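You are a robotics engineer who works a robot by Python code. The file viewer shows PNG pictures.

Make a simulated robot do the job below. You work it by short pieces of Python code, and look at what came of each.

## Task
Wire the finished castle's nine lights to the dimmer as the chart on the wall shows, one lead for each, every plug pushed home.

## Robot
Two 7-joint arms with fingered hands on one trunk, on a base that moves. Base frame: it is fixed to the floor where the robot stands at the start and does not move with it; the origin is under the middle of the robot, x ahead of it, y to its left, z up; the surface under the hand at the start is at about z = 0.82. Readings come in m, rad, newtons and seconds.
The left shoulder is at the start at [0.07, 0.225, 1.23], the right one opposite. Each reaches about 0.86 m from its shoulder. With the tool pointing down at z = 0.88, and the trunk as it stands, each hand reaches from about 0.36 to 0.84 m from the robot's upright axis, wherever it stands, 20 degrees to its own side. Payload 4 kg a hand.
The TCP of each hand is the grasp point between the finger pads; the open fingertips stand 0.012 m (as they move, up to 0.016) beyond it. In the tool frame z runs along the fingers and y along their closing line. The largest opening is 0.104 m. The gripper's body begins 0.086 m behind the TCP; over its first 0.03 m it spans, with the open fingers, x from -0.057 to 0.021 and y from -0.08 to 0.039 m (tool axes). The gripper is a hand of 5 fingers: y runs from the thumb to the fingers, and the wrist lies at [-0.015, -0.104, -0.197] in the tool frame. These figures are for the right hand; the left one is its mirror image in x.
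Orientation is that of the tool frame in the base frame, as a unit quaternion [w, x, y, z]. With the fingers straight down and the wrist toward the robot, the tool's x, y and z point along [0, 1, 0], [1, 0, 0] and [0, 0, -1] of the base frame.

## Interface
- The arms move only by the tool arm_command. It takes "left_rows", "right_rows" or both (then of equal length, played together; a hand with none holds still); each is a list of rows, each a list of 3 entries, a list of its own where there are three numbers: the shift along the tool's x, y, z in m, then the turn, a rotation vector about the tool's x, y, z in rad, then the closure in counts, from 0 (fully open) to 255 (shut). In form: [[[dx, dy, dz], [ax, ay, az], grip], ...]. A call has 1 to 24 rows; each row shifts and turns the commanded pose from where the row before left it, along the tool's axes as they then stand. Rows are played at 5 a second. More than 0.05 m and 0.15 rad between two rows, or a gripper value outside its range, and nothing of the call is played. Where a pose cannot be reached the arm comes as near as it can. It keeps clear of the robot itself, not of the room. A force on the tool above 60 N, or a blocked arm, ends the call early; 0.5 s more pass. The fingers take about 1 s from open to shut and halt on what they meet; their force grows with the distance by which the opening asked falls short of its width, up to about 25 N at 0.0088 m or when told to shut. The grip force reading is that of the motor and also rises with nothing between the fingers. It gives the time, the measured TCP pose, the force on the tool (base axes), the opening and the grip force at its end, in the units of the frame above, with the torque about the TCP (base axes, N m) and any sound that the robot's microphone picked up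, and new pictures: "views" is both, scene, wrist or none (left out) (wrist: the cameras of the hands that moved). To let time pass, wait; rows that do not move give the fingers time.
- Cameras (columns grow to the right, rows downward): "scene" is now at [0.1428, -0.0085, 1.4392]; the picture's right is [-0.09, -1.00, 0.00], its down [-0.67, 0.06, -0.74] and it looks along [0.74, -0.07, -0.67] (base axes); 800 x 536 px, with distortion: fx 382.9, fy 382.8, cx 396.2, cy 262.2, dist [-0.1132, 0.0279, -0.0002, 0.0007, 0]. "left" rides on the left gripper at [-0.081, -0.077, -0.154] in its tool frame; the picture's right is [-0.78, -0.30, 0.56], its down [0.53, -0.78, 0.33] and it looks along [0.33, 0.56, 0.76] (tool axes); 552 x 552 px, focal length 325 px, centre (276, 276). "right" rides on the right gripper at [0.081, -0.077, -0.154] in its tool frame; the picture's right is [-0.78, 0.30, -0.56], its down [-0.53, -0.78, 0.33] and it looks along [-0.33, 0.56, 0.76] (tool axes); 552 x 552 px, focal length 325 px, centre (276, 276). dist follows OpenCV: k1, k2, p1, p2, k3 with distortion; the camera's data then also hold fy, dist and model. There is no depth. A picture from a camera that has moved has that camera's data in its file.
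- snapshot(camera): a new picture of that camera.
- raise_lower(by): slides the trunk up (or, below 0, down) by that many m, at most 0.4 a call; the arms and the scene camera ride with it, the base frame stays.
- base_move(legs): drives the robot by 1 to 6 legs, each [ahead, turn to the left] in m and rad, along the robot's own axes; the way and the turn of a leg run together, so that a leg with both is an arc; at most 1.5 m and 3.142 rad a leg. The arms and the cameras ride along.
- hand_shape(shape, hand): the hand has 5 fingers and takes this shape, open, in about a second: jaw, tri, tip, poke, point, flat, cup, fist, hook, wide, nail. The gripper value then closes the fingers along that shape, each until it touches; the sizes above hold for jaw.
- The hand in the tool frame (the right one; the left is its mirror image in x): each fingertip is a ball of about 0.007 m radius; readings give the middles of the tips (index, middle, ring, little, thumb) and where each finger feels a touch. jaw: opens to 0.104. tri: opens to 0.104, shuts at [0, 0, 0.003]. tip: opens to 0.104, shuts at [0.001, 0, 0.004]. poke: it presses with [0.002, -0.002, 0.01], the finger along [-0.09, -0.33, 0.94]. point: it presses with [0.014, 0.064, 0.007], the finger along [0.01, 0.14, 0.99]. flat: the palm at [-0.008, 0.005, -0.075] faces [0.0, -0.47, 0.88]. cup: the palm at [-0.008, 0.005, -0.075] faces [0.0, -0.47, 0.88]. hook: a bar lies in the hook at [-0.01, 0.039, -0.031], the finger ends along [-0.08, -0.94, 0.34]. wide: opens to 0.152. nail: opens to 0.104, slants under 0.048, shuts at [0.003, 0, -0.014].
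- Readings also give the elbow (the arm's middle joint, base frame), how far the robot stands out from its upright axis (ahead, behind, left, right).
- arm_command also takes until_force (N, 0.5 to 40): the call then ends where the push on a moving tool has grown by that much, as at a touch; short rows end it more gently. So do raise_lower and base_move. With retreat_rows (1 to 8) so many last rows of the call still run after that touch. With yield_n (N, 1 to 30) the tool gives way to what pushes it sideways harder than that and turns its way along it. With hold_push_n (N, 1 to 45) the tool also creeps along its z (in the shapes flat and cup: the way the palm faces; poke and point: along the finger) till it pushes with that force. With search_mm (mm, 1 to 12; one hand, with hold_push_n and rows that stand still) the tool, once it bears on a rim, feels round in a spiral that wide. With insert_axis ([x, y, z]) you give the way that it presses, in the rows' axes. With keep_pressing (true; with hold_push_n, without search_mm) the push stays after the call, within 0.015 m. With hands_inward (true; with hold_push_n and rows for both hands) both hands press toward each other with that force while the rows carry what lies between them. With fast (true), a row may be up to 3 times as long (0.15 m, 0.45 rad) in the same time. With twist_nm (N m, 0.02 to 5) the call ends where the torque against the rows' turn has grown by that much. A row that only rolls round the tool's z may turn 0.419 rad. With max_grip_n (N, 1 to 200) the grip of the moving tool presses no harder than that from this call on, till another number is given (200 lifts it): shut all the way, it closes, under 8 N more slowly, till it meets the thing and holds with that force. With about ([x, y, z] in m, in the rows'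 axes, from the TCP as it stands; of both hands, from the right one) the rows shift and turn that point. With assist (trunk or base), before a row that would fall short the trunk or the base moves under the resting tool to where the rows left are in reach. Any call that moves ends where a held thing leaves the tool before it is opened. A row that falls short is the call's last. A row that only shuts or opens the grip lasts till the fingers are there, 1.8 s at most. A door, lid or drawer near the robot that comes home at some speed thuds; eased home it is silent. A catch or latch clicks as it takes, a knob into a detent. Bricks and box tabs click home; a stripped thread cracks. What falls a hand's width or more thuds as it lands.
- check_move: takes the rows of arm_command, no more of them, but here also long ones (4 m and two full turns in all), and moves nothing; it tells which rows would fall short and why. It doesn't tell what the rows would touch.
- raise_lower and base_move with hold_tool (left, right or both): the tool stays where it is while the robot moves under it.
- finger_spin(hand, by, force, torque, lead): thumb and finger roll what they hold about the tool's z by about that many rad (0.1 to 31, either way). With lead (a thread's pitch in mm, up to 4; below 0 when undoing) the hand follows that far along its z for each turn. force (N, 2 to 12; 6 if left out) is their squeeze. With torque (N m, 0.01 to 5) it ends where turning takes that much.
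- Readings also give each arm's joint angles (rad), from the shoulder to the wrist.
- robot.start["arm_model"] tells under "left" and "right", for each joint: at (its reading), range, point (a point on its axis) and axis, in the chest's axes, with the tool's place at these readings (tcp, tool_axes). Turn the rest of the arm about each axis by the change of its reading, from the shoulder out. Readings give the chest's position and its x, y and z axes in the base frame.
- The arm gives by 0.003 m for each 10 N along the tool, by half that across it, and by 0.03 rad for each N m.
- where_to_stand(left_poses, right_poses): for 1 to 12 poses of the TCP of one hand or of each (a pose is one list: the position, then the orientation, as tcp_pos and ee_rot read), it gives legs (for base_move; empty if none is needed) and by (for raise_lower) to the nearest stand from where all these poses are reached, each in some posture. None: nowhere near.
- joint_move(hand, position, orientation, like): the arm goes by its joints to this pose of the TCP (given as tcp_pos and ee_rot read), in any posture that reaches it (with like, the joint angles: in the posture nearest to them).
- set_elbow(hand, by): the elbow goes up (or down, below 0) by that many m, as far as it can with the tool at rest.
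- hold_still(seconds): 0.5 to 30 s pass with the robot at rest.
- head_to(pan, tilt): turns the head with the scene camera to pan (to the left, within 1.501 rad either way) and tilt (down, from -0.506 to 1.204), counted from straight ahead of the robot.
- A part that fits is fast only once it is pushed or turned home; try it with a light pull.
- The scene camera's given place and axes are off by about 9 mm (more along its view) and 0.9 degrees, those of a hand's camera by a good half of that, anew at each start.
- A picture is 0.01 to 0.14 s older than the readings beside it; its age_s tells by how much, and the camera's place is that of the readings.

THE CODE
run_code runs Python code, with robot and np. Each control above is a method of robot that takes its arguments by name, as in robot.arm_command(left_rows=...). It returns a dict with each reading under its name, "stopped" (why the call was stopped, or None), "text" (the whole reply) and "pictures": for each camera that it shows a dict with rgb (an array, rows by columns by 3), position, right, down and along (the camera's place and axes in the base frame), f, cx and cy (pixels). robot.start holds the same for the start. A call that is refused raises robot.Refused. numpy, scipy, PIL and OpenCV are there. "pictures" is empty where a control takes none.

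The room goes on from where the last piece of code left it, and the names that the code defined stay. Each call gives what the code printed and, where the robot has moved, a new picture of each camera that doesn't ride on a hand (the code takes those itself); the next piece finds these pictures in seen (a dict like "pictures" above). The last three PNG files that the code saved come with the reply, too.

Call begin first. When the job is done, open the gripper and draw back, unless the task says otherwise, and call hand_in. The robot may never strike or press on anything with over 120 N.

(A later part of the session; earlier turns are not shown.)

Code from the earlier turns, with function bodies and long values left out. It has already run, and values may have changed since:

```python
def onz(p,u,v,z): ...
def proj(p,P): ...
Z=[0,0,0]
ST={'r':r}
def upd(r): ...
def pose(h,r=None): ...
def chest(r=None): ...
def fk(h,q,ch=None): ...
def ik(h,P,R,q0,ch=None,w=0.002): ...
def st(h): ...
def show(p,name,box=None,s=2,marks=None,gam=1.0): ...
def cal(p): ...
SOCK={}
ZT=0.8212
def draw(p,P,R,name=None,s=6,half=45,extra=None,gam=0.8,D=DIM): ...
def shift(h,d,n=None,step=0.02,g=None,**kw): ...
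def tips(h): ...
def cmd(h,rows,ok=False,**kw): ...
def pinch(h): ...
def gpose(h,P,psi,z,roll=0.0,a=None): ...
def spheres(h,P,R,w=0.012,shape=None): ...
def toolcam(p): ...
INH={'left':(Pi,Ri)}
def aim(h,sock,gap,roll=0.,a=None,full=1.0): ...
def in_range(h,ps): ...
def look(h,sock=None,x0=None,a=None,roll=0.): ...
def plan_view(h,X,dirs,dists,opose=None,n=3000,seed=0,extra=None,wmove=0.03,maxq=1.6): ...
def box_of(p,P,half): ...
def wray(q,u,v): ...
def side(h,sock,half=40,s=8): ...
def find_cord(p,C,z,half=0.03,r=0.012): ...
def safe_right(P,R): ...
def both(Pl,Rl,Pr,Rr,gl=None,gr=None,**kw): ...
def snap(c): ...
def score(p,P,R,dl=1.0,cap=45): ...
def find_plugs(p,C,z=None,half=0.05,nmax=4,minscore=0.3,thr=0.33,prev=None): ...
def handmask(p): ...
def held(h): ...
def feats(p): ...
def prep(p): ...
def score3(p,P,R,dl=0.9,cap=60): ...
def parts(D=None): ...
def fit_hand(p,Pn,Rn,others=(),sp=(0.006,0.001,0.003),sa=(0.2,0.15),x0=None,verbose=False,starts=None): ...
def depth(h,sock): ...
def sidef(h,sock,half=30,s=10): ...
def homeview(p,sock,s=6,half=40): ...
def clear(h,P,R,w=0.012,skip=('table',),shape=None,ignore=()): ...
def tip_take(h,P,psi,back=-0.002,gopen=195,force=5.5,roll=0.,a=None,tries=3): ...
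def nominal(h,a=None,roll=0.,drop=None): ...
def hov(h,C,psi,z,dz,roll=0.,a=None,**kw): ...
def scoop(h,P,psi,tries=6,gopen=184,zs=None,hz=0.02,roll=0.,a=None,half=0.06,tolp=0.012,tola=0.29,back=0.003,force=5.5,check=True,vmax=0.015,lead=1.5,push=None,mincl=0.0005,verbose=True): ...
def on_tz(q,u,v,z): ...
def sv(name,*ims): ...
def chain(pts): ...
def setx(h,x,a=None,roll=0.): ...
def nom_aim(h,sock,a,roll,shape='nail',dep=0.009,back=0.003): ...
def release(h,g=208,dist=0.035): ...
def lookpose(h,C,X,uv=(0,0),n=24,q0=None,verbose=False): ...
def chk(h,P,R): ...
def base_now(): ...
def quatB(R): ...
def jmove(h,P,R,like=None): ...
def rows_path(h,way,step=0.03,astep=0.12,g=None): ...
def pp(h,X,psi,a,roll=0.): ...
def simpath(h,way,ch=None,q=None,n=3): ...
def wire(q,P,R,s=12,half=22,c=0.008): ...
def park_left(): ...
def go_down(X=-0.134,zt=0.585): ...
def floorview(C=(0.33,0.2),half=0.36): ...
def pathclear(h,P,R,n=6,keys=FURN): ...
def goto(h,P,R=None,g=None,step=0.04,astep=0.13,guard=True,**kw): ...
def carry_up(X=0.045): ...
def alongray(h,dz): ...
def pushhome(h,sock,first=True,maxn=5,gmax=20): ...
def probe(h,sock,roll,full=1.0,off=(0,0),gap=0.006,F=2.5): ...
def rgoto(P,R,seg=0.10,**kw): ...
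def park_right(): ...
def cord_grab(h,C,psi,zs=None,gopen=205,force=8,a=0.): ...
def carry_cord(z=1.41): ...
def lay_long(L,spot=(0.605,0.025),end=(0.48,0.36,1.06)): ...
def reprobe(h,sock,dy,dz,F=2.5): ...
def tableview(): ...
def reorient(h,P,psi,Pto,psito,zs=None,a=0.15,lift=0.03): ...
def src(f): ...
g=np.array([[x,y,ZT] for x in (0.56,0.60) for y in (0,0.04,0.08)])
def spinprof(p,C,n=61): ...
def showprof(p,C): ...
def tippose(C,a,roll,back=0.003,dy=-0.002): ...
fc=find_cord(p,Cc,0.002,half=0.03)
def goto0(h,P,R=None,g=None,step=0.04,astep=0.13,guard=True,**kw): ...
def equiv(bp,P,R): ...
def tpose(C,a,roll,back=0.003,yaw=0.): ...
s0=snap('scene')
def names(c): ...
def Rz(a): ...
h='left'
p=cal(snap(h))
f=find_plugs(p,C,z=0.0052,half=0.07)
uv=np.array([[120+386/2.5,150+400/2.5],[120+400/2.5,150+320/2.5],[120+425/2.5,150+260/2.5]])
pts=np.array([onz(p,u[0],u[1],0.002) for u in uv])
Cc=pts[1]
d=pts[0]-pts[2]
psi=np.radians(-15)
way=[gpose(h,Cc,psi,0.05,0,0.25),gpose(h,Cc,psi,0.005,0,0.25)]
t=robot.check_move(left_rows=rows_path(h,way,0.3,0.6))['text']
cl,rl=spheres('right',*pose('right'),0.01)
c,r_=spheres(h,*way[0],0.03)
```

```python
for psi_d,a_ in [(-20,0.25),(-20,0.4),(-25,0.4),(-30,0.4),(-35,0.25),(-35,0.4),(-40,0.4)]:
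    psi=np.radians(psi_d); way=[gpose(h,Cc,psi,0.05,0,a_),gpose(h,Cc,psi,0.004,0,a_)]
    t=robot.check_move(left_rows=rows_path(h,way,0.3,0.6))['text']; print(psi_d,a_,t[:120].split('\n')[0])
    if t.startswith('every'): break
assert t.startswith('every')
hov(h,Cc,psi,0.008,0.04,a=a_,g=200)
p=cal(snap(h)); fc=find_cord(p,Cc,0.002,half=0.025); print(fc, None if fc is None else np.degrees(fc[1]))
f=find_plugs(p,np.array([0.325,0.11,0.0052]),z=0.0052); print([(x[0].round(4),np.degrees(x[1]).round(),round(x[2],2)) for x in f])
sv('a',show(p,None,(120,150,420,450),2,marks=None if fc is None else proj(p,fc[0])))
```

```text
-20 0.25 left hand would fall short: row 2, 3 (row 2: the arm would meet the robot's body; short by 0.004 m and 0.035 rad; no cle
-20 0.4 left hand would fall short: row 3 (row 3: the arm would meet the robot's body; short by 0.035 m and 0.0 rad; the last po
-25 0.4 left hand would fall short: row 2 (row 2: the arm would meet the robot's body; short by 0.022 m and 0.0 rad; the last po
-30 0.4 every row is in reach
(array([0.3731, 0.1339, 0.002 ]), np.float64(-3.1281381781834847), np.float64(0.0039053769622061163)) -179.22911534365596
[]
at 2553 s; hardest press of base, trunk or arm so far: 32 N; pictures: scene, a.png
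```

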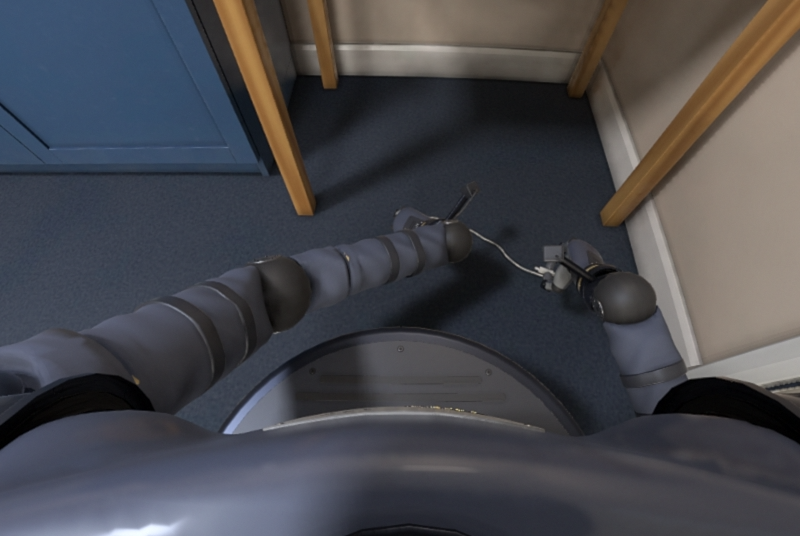

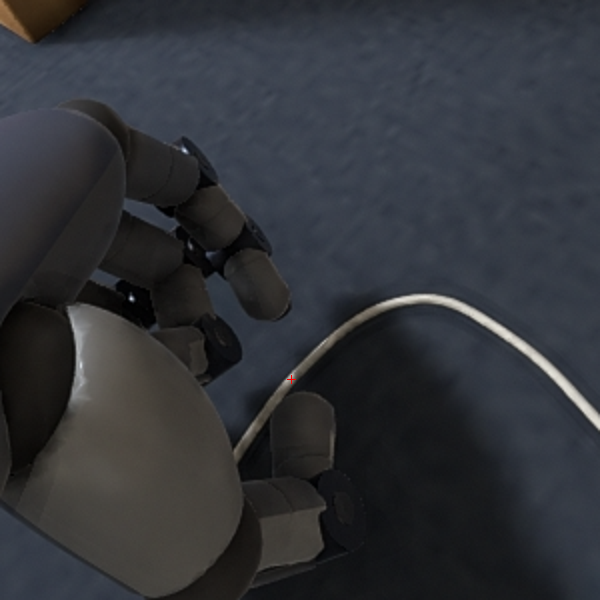

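```python
Cg=np.array([0.383,0.1338]); print(chk(h,*gpose(h,Cg,psi,0.004,0,a_))[:60])
cord_grab(h,Cg,psi,zs=0.,a=a_)
shift(h,[0,0,0.04],n=4); p=cal(snap(h))
cmd(h,rows_path(h,[pp(h,(0.33,0.18,0.14),-50,0.4),pp(h,(0.25,0.30,0.27),-75,0.4)],0.025,0.1)); tips(h); ps=snap('scene')
sv('a',show(p,None,(120,150,420,450),1.8),show(ps,None,(250,150,650,400),2.2))
```

```text
left hand would fall short: row 1 (row 1: the arm would meet
[0.3852 0.1324 0.0078] [-0.4868  0.532   1.9   ]
left w 0.0001 gf 0.0 idx [-0.004   0.0022 -0.0141] th [-0.0037 -0.01   -0.0151] touch [None, None, None, None, [0.0006, -0.0036, -0.0069]] F [-1.3222 -1.924   3.7   ]
[0.3849 0.1317 0.0085]
left w 0.0001 gf 7.7 idx [-0.0045  0.0016 -0.0142] th [-0.0022 -0.0059 -0.0155] touch None F [-0.4789 -0.175   0.2   ]
at 2562 s; hardest press of base, trunk or arm so far: 32 N; pictures: scene, a.png
```

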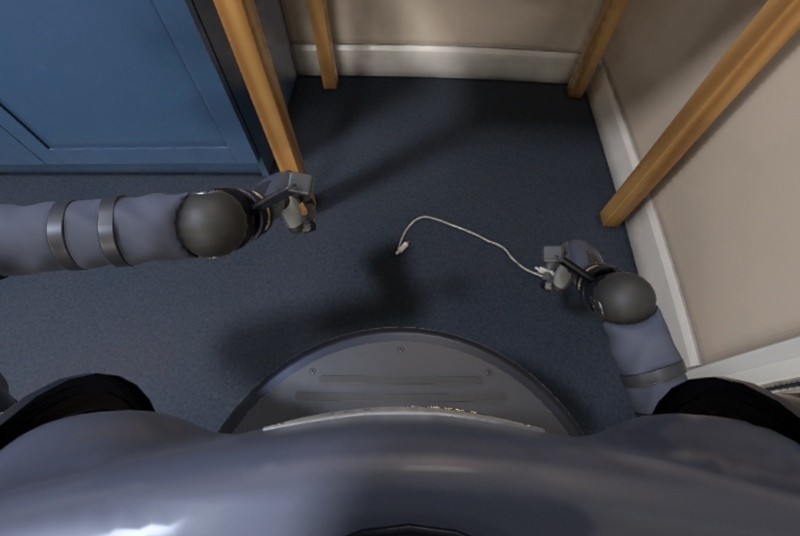

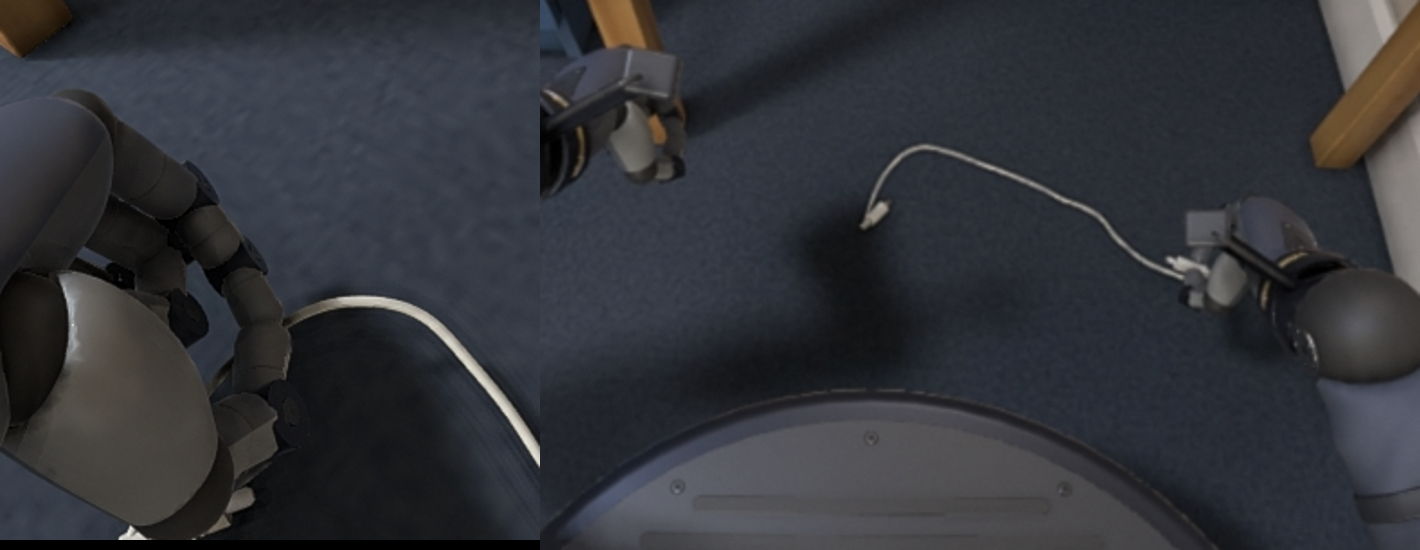

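```python
cmd('left',rows_path('left',[pp('left',(0.18,0.52,0.22),-95,0.35)],0.045,0.145,g=184),max_grip_n=5.5)
h='right'
rgoto(*gpose(h,(0.265,0.03),np.radians(60),0.28,0,0.4),seg=0.2,step=0.025); tips(h)
r=upd(robot.raise_lower(by=0.365)); print(r['stopped'],r.get('heard'))
r=upd(robot.raise_lower(by=float(1.315-chest()[0][2]))); print(r['stopped'],r.get('heard')); tips(h)
b=base_now(); r=upd(robot.base_move(legs=[[0,float(0.345-b[2])]])); print(r['stopped'],base_now()); tips(h); st(h)
CZMIN=0.87
b=base_now(); bp=np.array([0.06,b[1]+(0.06-b[0])*np.tan(b[2]),b[2]]); print(bp)
def equiv(bp,P,R):
    b=base_now(); M=Rz(b[2]-bp[2]); return np.r_[b[:2],0]+M@(P-np.r_[bp[:2],0]),M@R
HIGH=[pp(h,(0.52,0.27,1.25),95,0.9),pp(h,(0.535,0.28,1.50),90,1.4)]
DOWN=[pp(h,(0.535,0.28,1.455),90,1.4),pp(h,(0.52,0.17,1.38),85,1.25),pp(h,(0.50,0.03,1.20),70,0.85),pp(h,(0.52,-0.07,1.0),40,0.5)]
wq=[equiv(bp,*w) for w in HIGH+DOWN]; print(robot.check_move(right_rows=rows_path(h,wq,0.3,0.6))['text'][:300])
q0=np.array(ST['r'][h+'_joint angles'])
for w in wq:
    q0,e=ik(h,*w,q0); print(w[0].round(3),fk(h,q0)[2][3].round(3),round(e,4))
```

```text
right w 0.005 gf 5.6 idx [ 0.0042  0.0086 -0.0143] th [ 0.0025 -0.0129 -0.0145] touch [[0.0033, 0.0035, -0.0106], None, None, None, [0.0014, -0.0075, -0.0121]] F [ 0.7375 -0.1898  0.5   ]
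None None
None None
right w 0.0031 gf 5.2 idx [ 0.0053  0.007  -0.0125] th [ 0.0032 -0.0134 -0.0132] touch [[0.0023, 0.0035, -0.0086], None, None, None, [0.0024, -0.0078, -0.0103]] F [-0.4258  0.1367  1.2   ]
None [-0.1873  0.14    0.344 ]
right w 0.003 gf 6.2 idx [ 0.0053  0.007  -0.0125] th [ 0.0032 -0.0134 -0.0132] touch [[0.0018, 0.0027, -0.0087], None, None, None, [0.0021, -0.008, -0.0105]] F [ 0.9962 -0.5547 -0.1   ]
right P [0.2765 0.1743 0.9953] F [ 0.9962 -0.5547 -0.1   ] w 0.003 gf 6.2 elb [ 0.0203 -0.1069  0.9946] q [0.075, 0.264, -0.476, 2.327, -0.147, -1.653, 1.199] t 2581.2
[0.06   0.2286 0.344 ]
right hand would fall short: row 4, 5, 6, 7 (row 4: joint 4 at its end (1 is at the shoulder); short by 0.012 m and 0.017 rad; another posture of the arm reaches the last pose; with assist the robot looks for a place from which the rows are in reach)
right fingertips at the last pose, as now bent (b
[0.272 0.191 1.239] [ 0.15  -0.038  1.046] 0.0
[0.288 0.205 1.495] [0.256 0.046 1.214] 0.0
[0.288 0.205 1.45 ] [0.237 0.039 1.164] 0.0
[0.274 0.094 1.373] [ 0.221 -0.09   1.121] 0.007
[ 0.256 -0.05   1.189] [ 0.053 -0.152  1.015] 0.0348
[ 0.276 -0.156  0.986] [-0.131 -0.072  0.995] 0.0001
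at 2581 s; hardest press of base, trunk or arm so far: 32 N; pictures: scene
```

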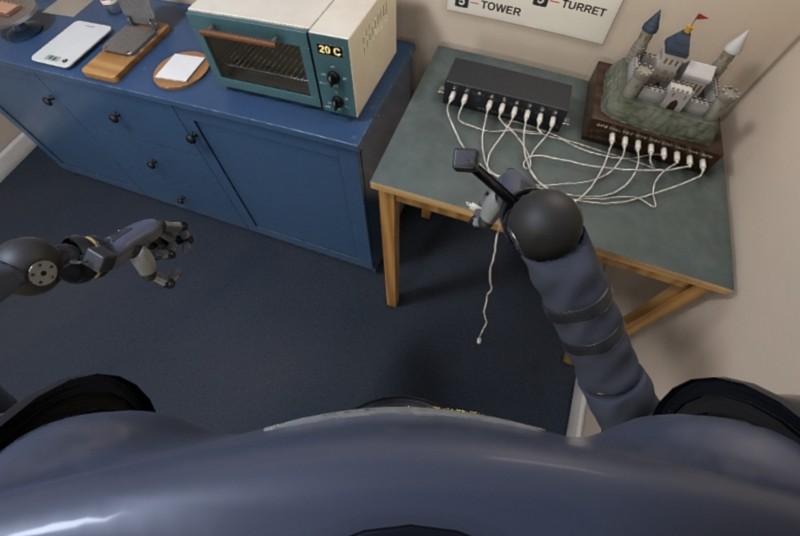

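```python
DOWN=[pp(h,(0.54,0.28,1.455),88,1.4),pp(h,(0.575,0.18,1.37),75,1.2),pp(h,(0.60,0.06,1.18),55,0.8),pp(h,(0.57,-0.04,1.0),30,0.5)]
wq=[equiv(bp,*w) for w in HIGH+DOWN]; t=robot.check_move(right_rows=rows_path(h,wq,0.3,0.6))['text']; print(t[:300]); assert t.startswith('every')
cmd(h,rows_path(h,wq[:2],0.035,0.12)); tips(h); st(h)
d=(0.058-b[0])/np.cos(b[2]); r=upd(robot.base_move(legs=[[float(d),0]])); print(r['stopped'],r.get('heard'),base_now())
upd(robot.head_to(pan=-0.3,tilt=1.1)); tips(h); print(pinch(h))
s0=snap('scene'); g=np.array([[x,y,ZT] for x in (0.5,0.55,0.60) for y in (0.25,0.3,0.35)])
sv('a',show(s0,None,(290,150,510,330),4,marks=proj(s0,g)))
```

```text
right hand would fall short: row 5, 6 (row 5: joint 4 at its end (1 is at the shoulder); short by 0.163 m and 0.367 rad; another posture of the arm reaches the last pose; with assist the robot looks for a place from which the rows are in reach)
right fingertips at the last pose, as now bent (base fr
Traceback (most recent call last):
  File "code327", line 2, in <module>
    wq=[equiv(bp,*w) for w in HIGH+DOWN]; t=robot.check_move(right_rows=rows_path(h,wq,0.3,0.6))['text']; print(t[:300]); assert t.startswith('every')
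                                                                                                                                 ~~~~~~~~~~~~^^^^^^^^^
AssertionError
at 2585 s; hardest press of base, trunk or arm so far: 32 N; pictures: scene
```

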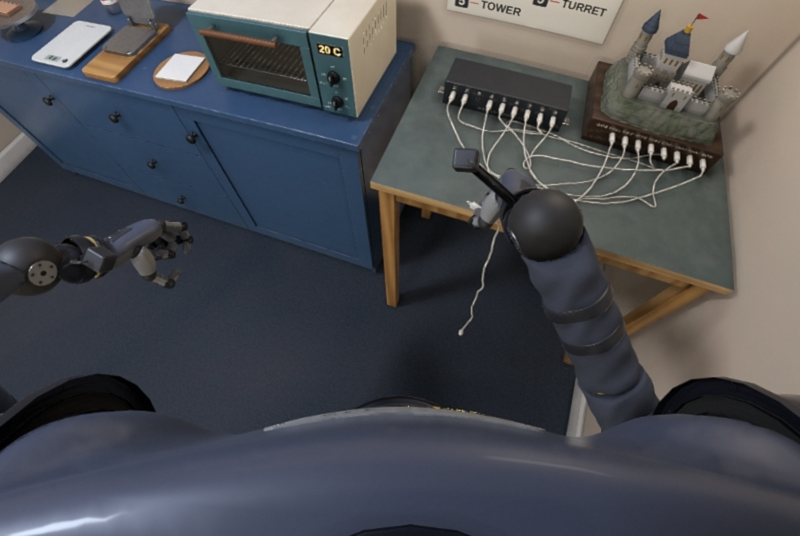

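```python
cands=[[pp(h,(0.54,0.28,1.455),90,1.4),pp(h,(0.57,0.21,1.36),95,1.15),pp(h,(0.59,0.14,1.18),95,0.7),pp(h,(0.58,0.05,1.02),70,0.4),pp(h,(0.57,-0.04,0.95),30,0.4)],
       [pp(h,(0.54,0.28,1.455),90,1.4),pp(h,(0.56,0.25,1.28),92,0.9),pp(h,(0.57,0.18,1.05),70,0.45),pp(h,(0.56,0.0,0.95),30,0.4)]]
for DOWN in cands:
    wq=[equiv(bp,*w) for w in HIGH+DOWN]; t=robot.check_move(right_rows=rows_path(h,wq,0.3,0.6))['text']; print(t[:200].split('\n')[0])
    if t.startswith('every'): break
assert t.startswith('every')
cmd(h,rows_path(h,wq[:2],0.035,0.12)); tips(h); st(h)
d=(0.058-b[0])/np.cos(b[2]); r=upd(robot.base_move(legs=[[float(d),0]])); print(r['stopped'],r.get('heard'),base_now())
upd(robot.head_to(pan=-0.3,tilt=1.1)); tips(h); print(pinch(h))
s0=snap('scene'); g=np.array([[x,y,ZT] for x in (0.5,0.55,0.60) for y in (0.25,0.3,0.35)])
sv('a',show(s0,None,(290,150,510,330),4,marks=proj(s0,g)))
```

```text
every row is in reach
right w 0.0042 gf 3.7 idx [ 0.004   0.0075 -0.0128] th [ 0.0035 -0.0138 -0.0145] touch [[0.0012, 0.0028, -0.0092], None, None, None, [0.0013, -0.0079, -0.0098]] F [-0.6004 -0.6997  0.7   ]
right P [0.2752 0.1841 1.1471] F [-0.6004 -0.6997  0.7   ] w 0.0042 gf 3.7 elb [ 0.0994 -0.0822  1.0192] q [0.339, 0.258, -0.202, 2.51, 0.394, -1.826, 1.185] t 2587.8
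None None [0.0597 0.2224 0.341 ]
right w 0.0039 gf 2.8 idx [ 0.004   0.0075 -0.0128] th [ 0.0035 -0.0138 -0.0145] touch [[0.0011, 0.0026, -0.008], None, None, None, [0.0014, -0.0082, -0.0105]] F [-0.5399  0.2203  0.2   ]
[0.5208 0.2635 1.1587]
at 2592 s; hardest press of base, trunk or arm so far: 32 N; pictures: scene, a.png
```

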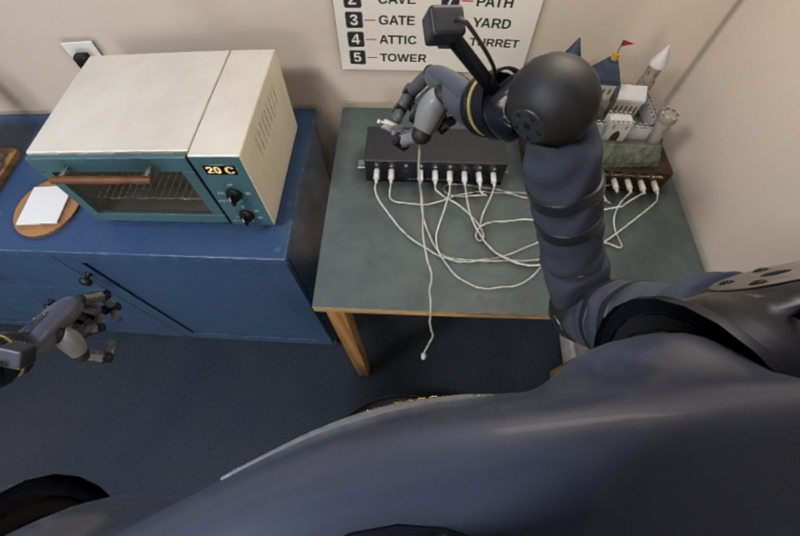

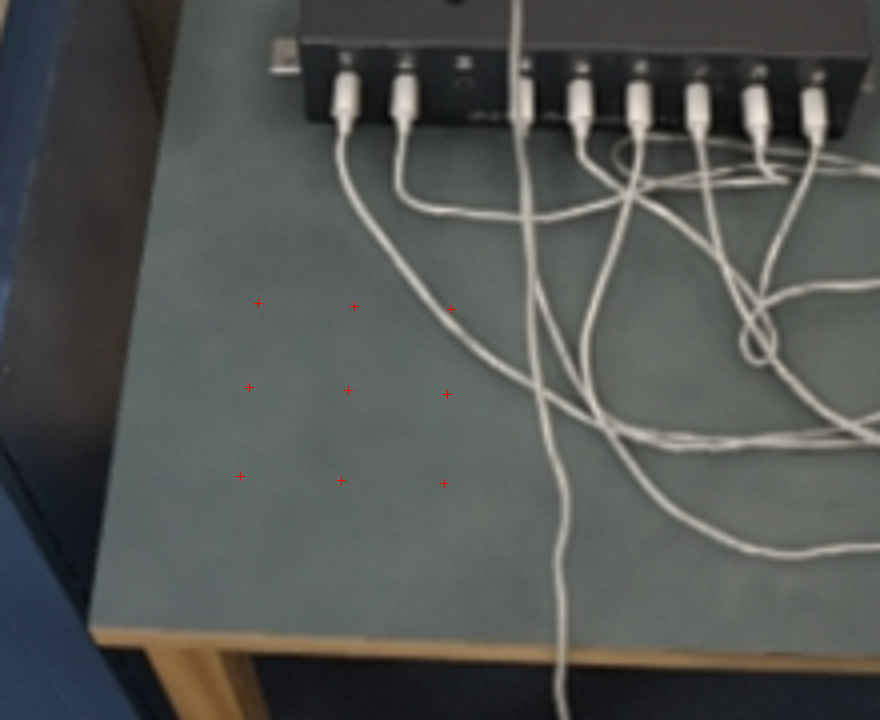

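```python
way=[pp(h,(0.57,0.27,1.22),97,0.8),pp(h,(0.575,0.28,1.36),95,1.1),pp(h,(0.56,0.29,1.50),90,1.4)]
rows=rows_path(h,way,0.025,0.1); print(len(rows)); t=robot.check_move(right_rows=rows[:24])['text']; print(t[:250]); assert t.startswith('every')
r=cmd(h,rows); print(r['text'][:300]); tips(h); st(h); print(pinch(h))
upd(robot.hold_still(seconds=1.0))
s0=snap('scene'); sv('a',show(s0,None,(290,150,510,330),4,marks=proj(s0,g)))
```

```text
16
every row is in reach
right fingertips at the last pose, as now bent (base frame): [[0.607, 0.202, 1.502], [0.59, 0.162, 1.497], [0.585, 0.152, 1.482], [0.583, 0.145, 1.472], [0.586, 0.203, 1.501]]
clock: 2597.0
left_tcp_pos: [0.4023, 0.6426, 0.9341]
left_ee_rot: [0.126, 0.675, 0.717, -0.12]
left_wrist_force: [0.5, 0.7, 0.3]
left_torque: [0.0, 0.02, 0.02]
left_grip_width: 0.0298
left_grasp_force: 0.1
left_shape: nail
left_fingertips: [[-0.0021, 0.0222, -0.0139], [0.008, -0.0035, -0.0489], [0.0
right w 0.0039 gf 3.2 idx [ 0.0032  0.007  -0.0127] th [ 0.0025 -0.0136 -0.0157] touch [[0.0013, 0.0034, -0.0093], None, None, None, [0.0014, -0.0077, -0.0097]] F [0.2813 0.1446 0.3   ]
right P [0.5601 0.3048 1.497 ] F [0.2813 0.1446 0.3   ] w 0.0039 gf 3.2 elb [0.5158 0.0656 1.2141] q [1.197, 0.246, -0.082, 2.168, 0.808, -1.751, 1.751] t 2597.0
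[0.5597 0.2912 1.502 ]
at 2598 s; hardest press of base, trunk or arm so far: 32 N; pictures: scene, a.png
```

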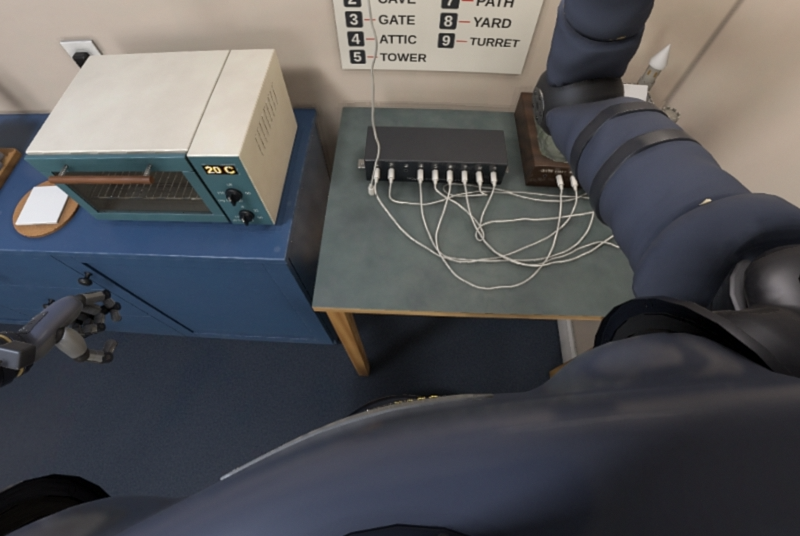

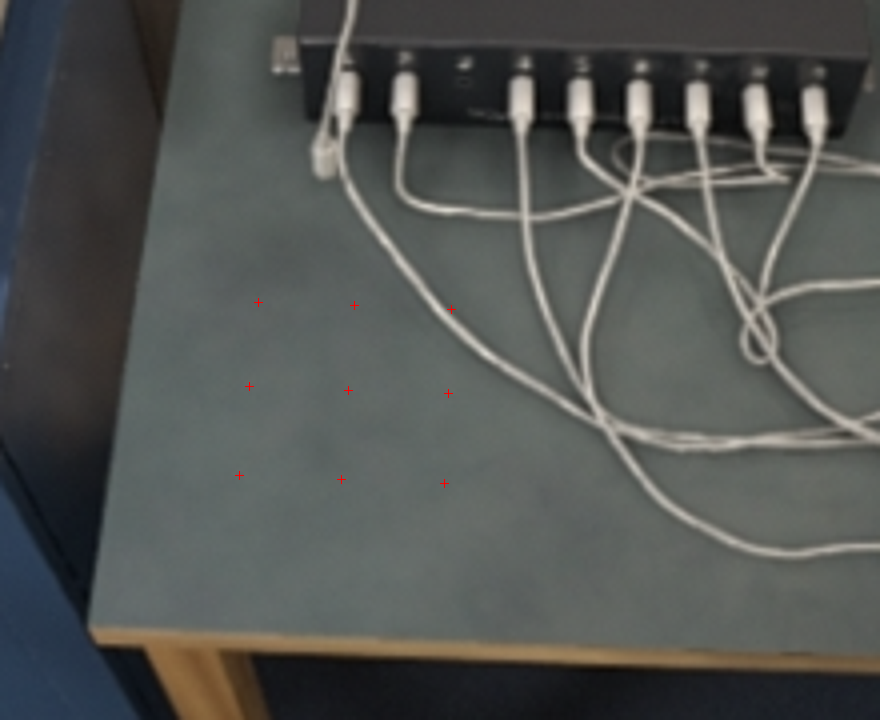

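```python
DOWN=[pp(h,(0.555,0.30,1.45),90,1.4),pp(h,(0.57,0.22,1.37),95,1.15),pp(h,(0.60,0.14,1.18),97,0.7),pp(h,(0.59,0.05,1.02),72,0.4),pp(h,(0.575,-0.03,0.94),30,0.4)]
upd(robot.hold_still(seconds=2.5)); s0=snap('scene')
rows=rows_path(h,DOWN[:3],0.025,0.1); t=robot.check_move(right_rows=rows[:24])['text']; print(len(rows),t[:150]); assert t.startswith('every')
cmd(h,rows); st(h); s1=snap('scene')
rows=rows_path(h,DOWN[3:],0.025,0.1); t=robot.check_move(right_rows=rows[:24])['text']; print(len(rows),t[:150])
if t.startswith('every'): cmd(h,rows)
tips(h); st(h)
p,im,ro=look(h,None,x0=INH['rightx']); sv('a',show(s0,None,(290,150,510,330),2.5),show(s1,None,(290,150,510,330),2.5),im)
```

```text
17 every row is in reach
right fingertips at the last pose, as now bent (base frame): [[0.623, 0.047, 1.18], [0.611, 0.012, 1.203], [0.608, -0.006, 1.199
right P [0.5995 0.1471 1.1667] F [-0.1898 -0.7375  0.2   ] w 0.004 gf 3.6 elb [ 0.3552 -0.1253  1.069 ] q [0.286, 0.653, 0.223, 2.246, 1.031, -1.576, 0.897] t 2607.9
16 every row is in reach
right fingertips at the last pose, as now bent (base frame): [[0.568, -0.124, 0.939], [0.54, -0.125, 0.972], [0.521, -0.129, 0.9
right w 0.004 gf 3.3 idx [ 0.0032  0.007  -0.0127] th [ 0.0025 -0.0136 -0.0157] touch [[0.0007, 0.0027, -0.009], None, None, None, [0.0002, -0.0083, -0.0082]] F [0.3191 0.5551 0.5   ]
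right P [ 0.577  -0.0288  0.927 ] F [0.3191 0.5551 0.5   ] w 0.004 gf 3.3 elb [ 0.1631 -0.0618  0.9985] q [-0.271, 0.241, 0.236, 2.204, -0.229, -1.456, 1.395] t 2611.6
in hand [ 4.4 -0.2 -0.8  0.8 -0.2 -0.4] score 0.6 Pi [ 0.0049 -0.0028 -0.0082]
at 2612 s; hardest press of base, trunk or arm so far: 32 N; pictures: scene, a.png
```

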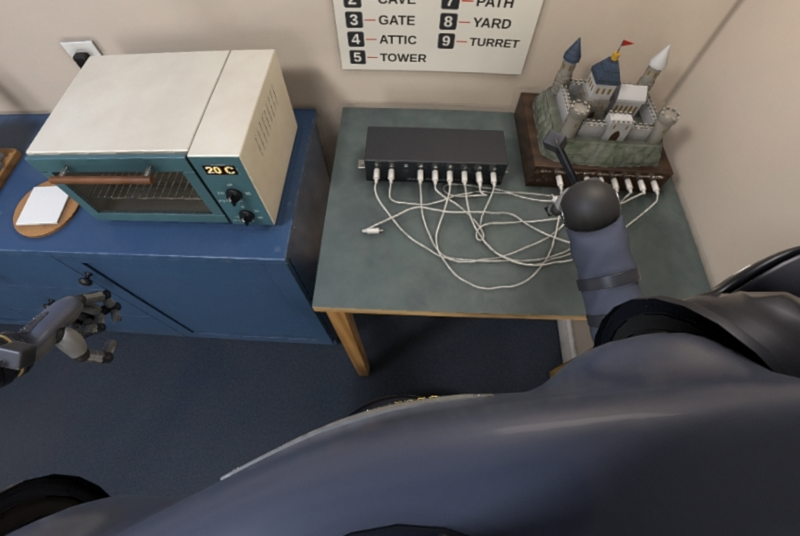

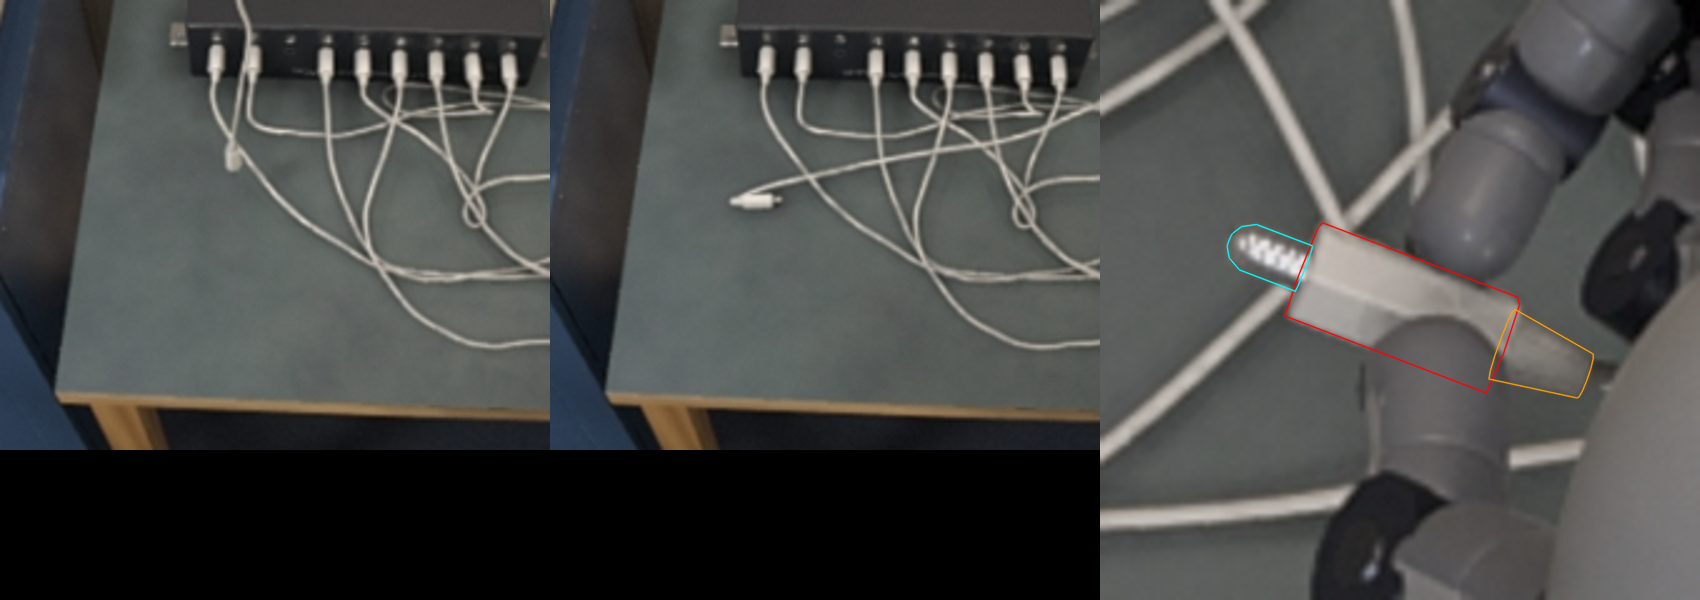

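```python
roll=-0.55
P,R=aim(h,'c1',0.05,roll); print(chk(h,P,R)[:60])
rgoto(P+[-0.01,0.0,0.02],R,seg=0.15,step=0.02,astep=0.11); tips(h)
goto(h,*aim(h,'c1',0.035,roll),step=0.012); tips(h)
p,im,ro=look(h,'c1',x0=INH['rightx']); q=toolcam(p); sv('a',im,wire(q,*INH[h],s=13))
```

```text
every row is in reach
right fingertips at the last pose, as 
right w 0.004 gf 3.2 idx [ 0.0032  0.007  -0.0127] th [ 0.0025 -0.0136 -0.0157] touch [[0.0002, 0.003, -0.0096], None, None, None, [-0.0007, -0.0078, -0.0091]] F [-1.2317  0.1136 -0.3   ]
right w 0.004 gf 3.2 idx [ 0.0032  0.007  -0.0127] th [ 0.0025 -0.0136 -0.0157] touch [[0.001, 0.0029, -0.0084], None, None, None, [0.0005, -0.008, -0.0091]] F [0.8512 1.0419 0.2   ]
in hand [4.6 0.6 0.  1.7 0.3 6.5] score 0.61 Pi [ 0.0054 -0.0036 -0.0088]
at 2615 s; hardest press of base, trunk or arm so far: 32 N; pictures: scene, a.png
```

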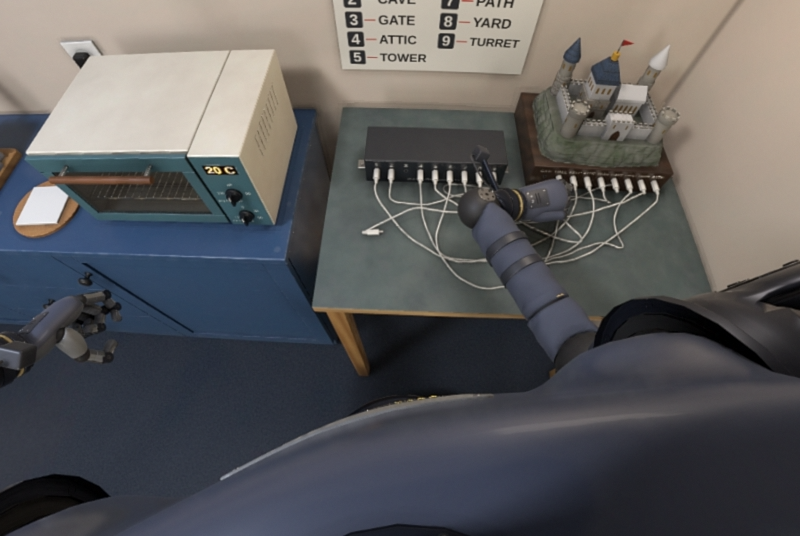

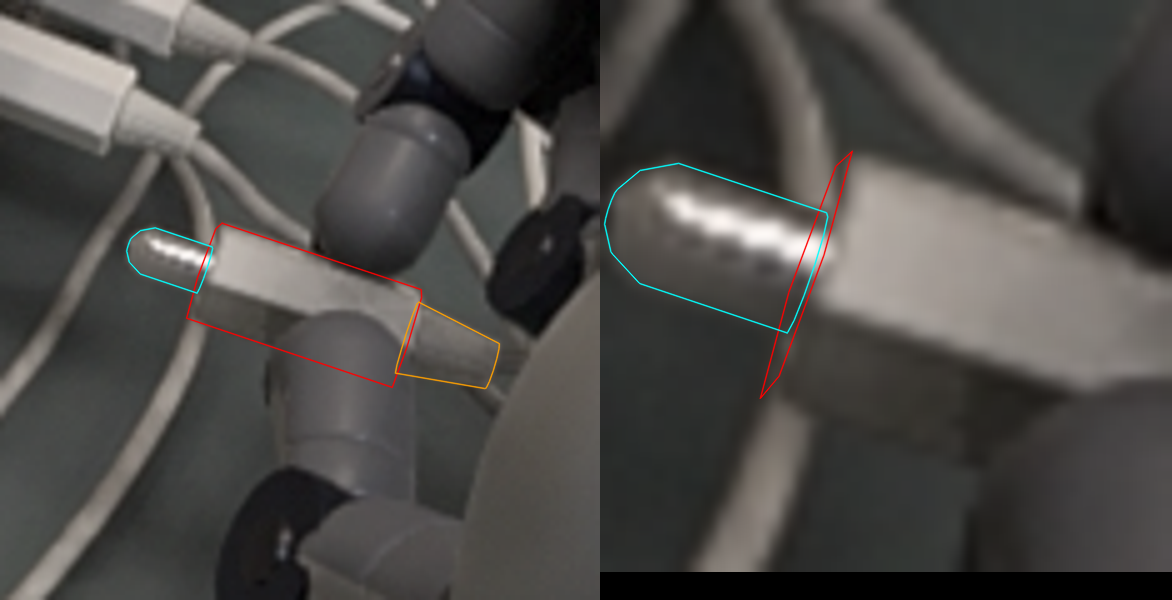

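```python
setx(h,[4.3,0.4,-0.3,-0.3,1.3,6.5]); sv('b',draw(q,*INH[h],s=6,half=45))
d=probe(h,'c1',roll,F=2.0); tips(h)
```

```text
aimed [-5.7  2.  -1.8]
again [-5.3 -1.1  0.7]
probe True [ 4.6 -0.6 -0.1] [-0.1 -0.   0.7] 0.0031
right w 0.0031 gf 3.2 idx [ 0.0032  0.007  -0.0127] th [ 0.0033 -0.0126 -0.0138] touch [[0.0008, 0.0031, -0.0082], None, None, None, [0.0008, -0.0083, -0.0088]] F [-0.0988 -0.0152  0.7   ]
at 2620 s; hardest press of base, trunk or arm so far: 32 N; pictures: scene, b.png, a.png
```

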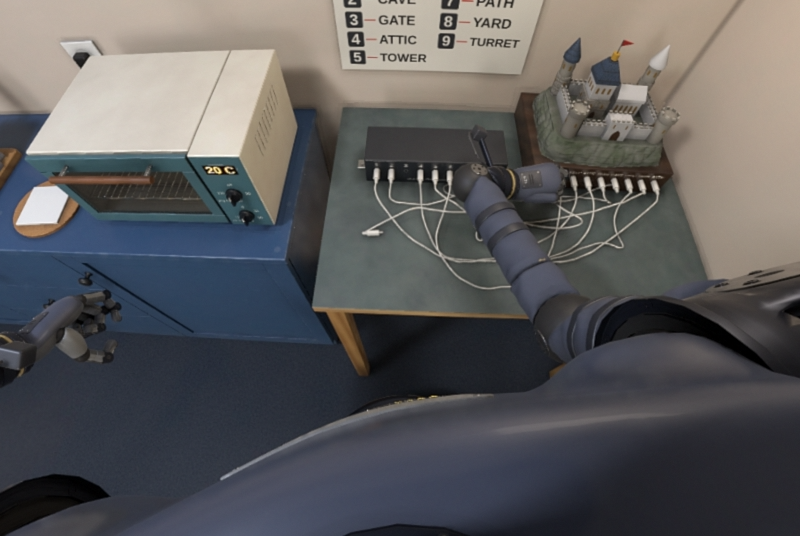

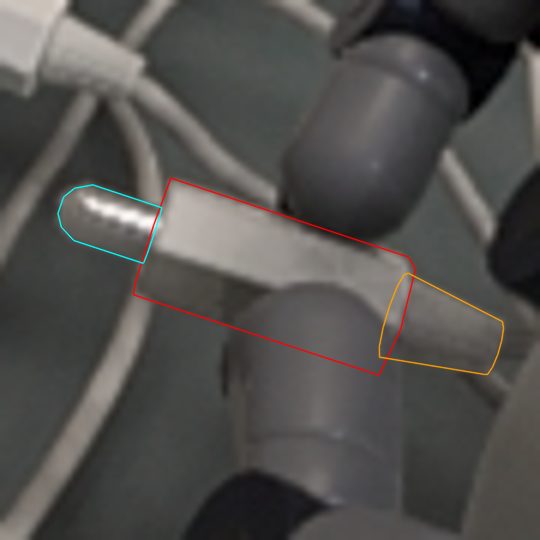

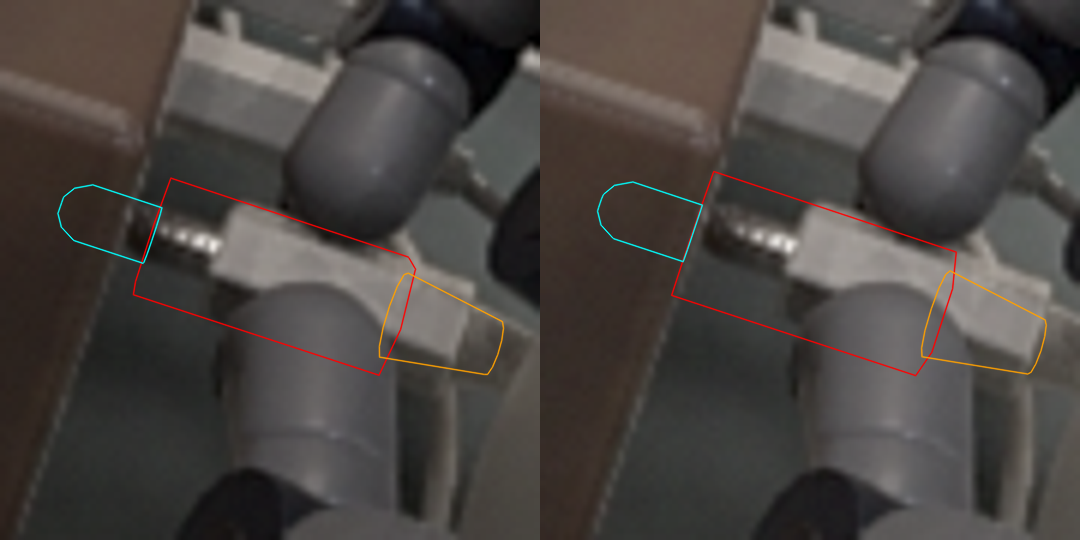

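```python
shift(h,[-0.006,0,0],n=3); cmd(h,[[Z,Z,255]]*2,max_grip_n=8); tips(h)
shift(h,[-0.016,0,0],n=3); tips(h)
p,im,ro=look(h,'c1',x0=np.array([-2.,0.4,-0.3,0,1.3,6.5])); q=toolcam(p)
sv('a',im,show(q,None,(235,295,325,355),10,gam=0.6),show(p,None,(130,230,260,360),4.5,marks=proj(p,np.array([SOCK['c1']])),gam=0.6))
```

```text
right w 0.0034 gf 5.6 idx [ 0.0032  0.007  -0.0127] th [ 0.0029 -0.0128 -0.0151] touch [[-0.0003, 0.0021, -0.0084], None, None, None, [0.0002, -0.0082, -0.0092]] F [ 0.1676 -1.0872  0.7   ]
right w 0.0034 gf 5.5 idx [ 0.0032  0.007  -0.0127] th [ 0.0029 -0.0128 -0.0151] touch [[0.0005, 0.0033, -0.0081], None, None, None, [0.0001, -0.0088, -0.0095]] F [-1.2474  1.5277 -0.1   ]
in hand [-2.6 -0.4 -2.  -1.6  2.8  8.9] score 0.56 Pi [-0.002  -0.0022 -0.0098]
at 2623 s; hardest press of base, trunk or arm so far: 32 N; pictures: scene
```

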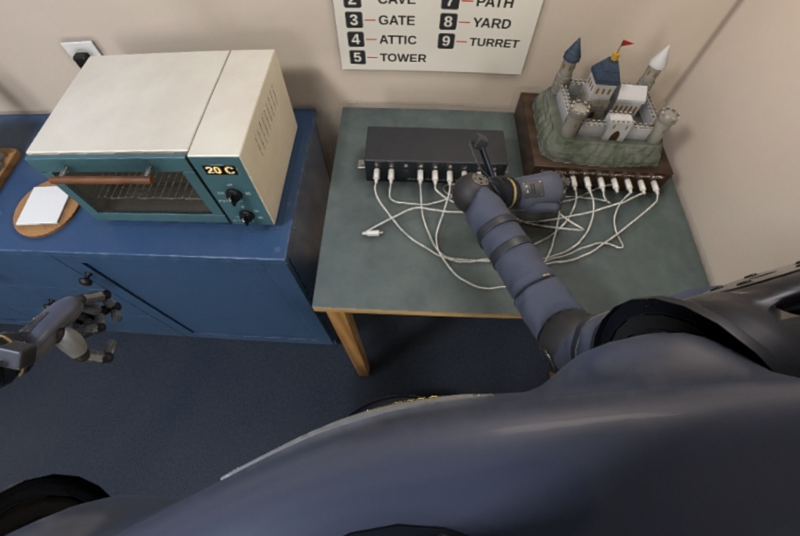

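```python
sv('c',im,show(q,None,(235,295,325,355),8,gam=0.6))
sv('d',show(p,None,(130,230,260,360),5,marks=proj(p,np.array([SOCK['c1']])),gam=0.6))
```

```text
at 2623 s; hardest press of base, trunk or arm so far: 32 N; pictures: c.png, d.png
```

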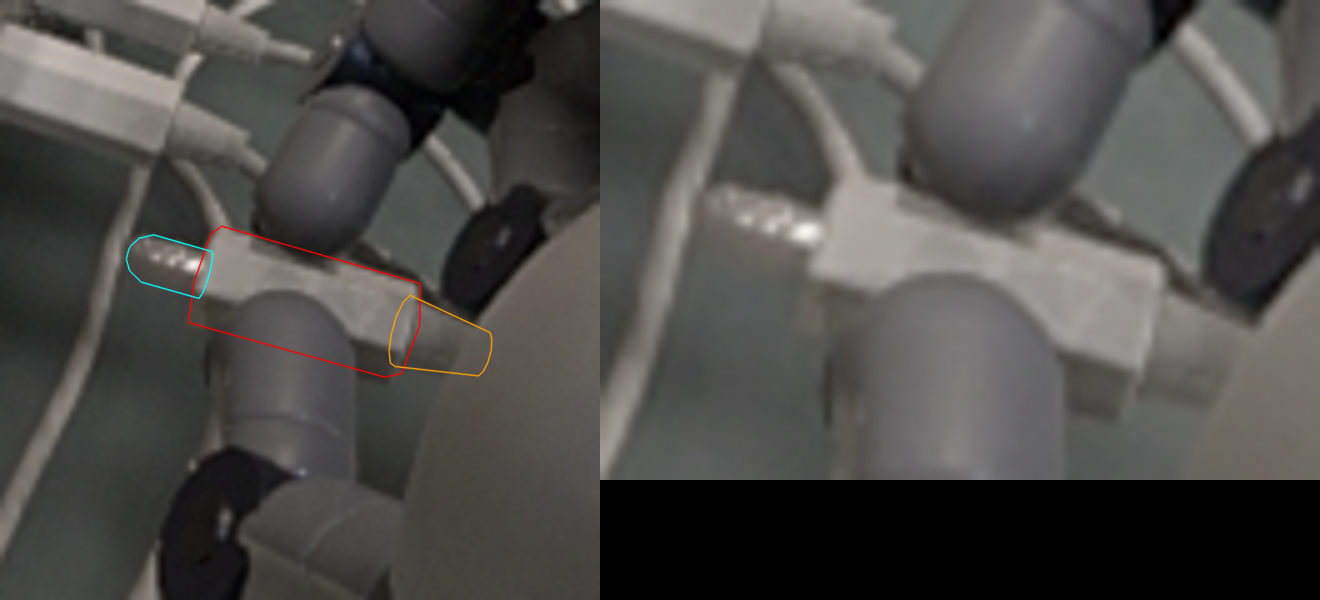

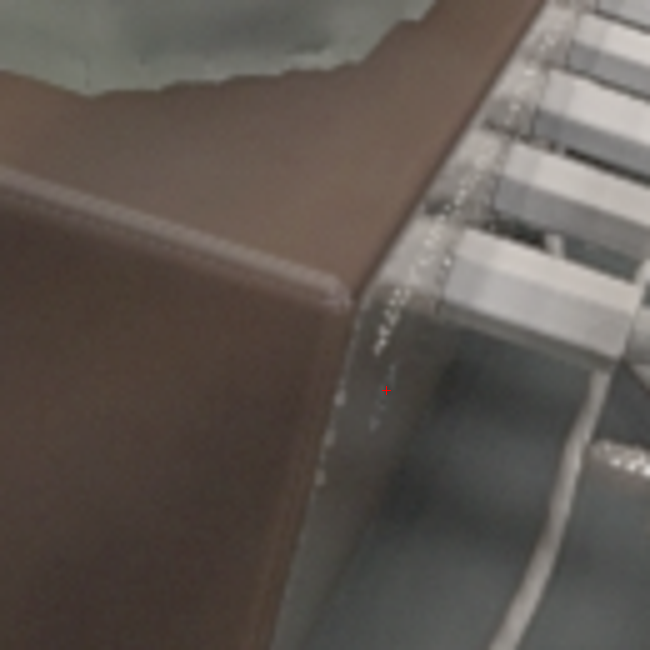

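```python
setx(h,[-2.4,-0.3,-1.8,1.0,1.4,8.9]); sv('b',draw(q,*INH[h],s=6,half=45))
d=probe(h,'c1',roll,F=1.8,gap=0.005); tips(h)
```

```text
aimed [-5.5 -0.6  0.7]
probe True [ 0.3  1.3 -1.4] [0.2 0.  0.4] 0.0034
right w 0.0034 gf 5.8 idx [ 0.0032  0.007  -0.0127] th [ 0.0029 -0.0128 -0.0151] touch [[-0.0002, 0.0023, -0.0071], None, None, None, [0.0007, -0.0081, -0.0081]] F [0.1977 0.0305 0.4   ]
at 2626 s; hardest press of base, trunk or arm so far: 32 N; pictures: scene, b.png, a.png
```

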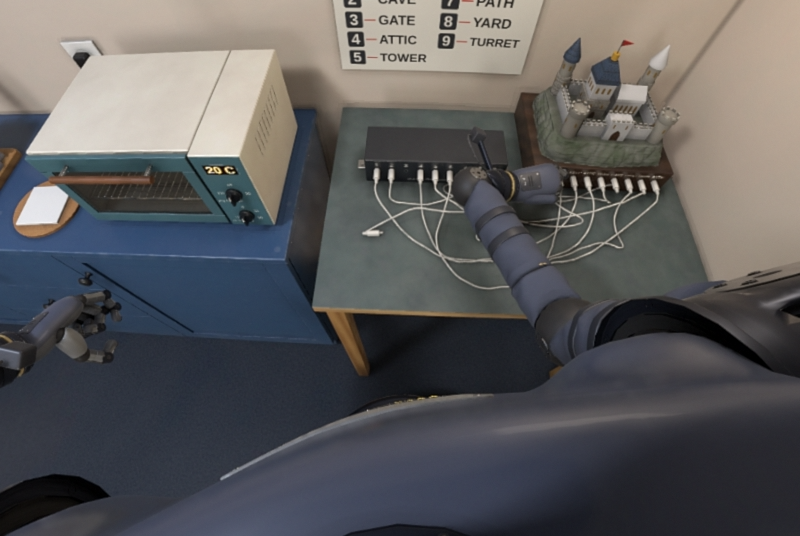

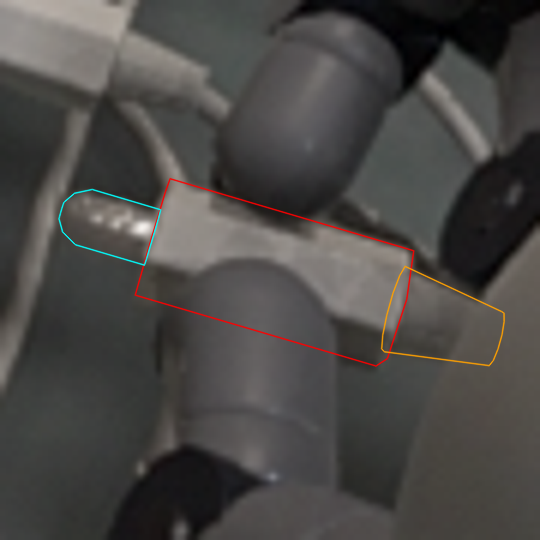

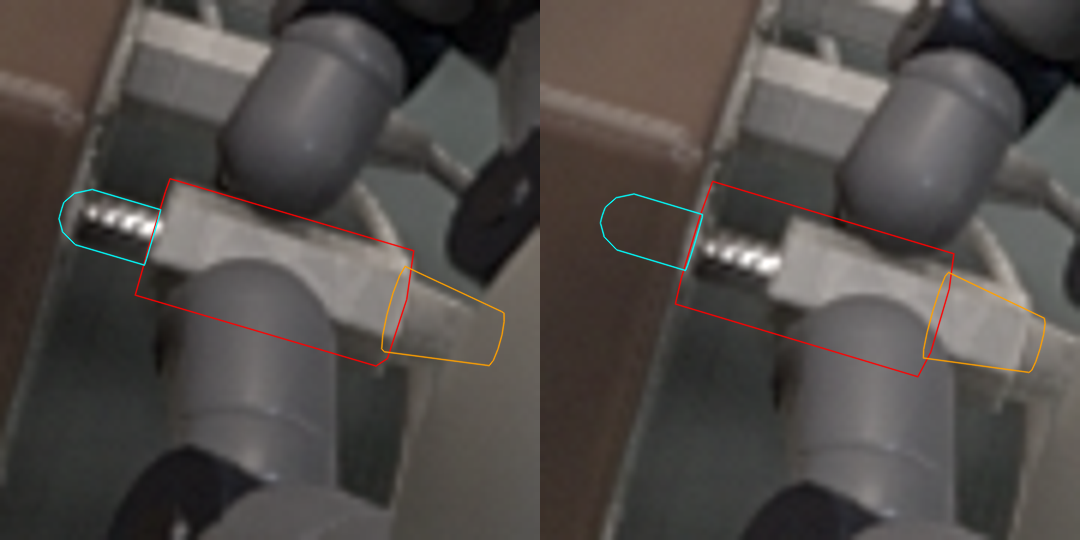

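```python
d=reprobe(h,'c1',-0.6,2.0,F=1.8); tips(h)
```

```text
at [-2.8 -0.7  1.6]
probe True [-1.2 -0.9  1.5] [-0.2  1.7 -0.2] 0.0034
right w 0.0034 gf 7.1 idx [ 0.0032  0.007  -0.0127] th [ 0.0023 -0.0126 -0.0135] touch [[-0.0008, 0.0029, -0.0079], None, None, None, [-0.0001, -0.0094, -0.0085]] F [-0.1603  1.6954 -0.2   ]
at 2629 s; hardest press of base, trunk or arm so far: 32 N; pictures: scene, a.png
```

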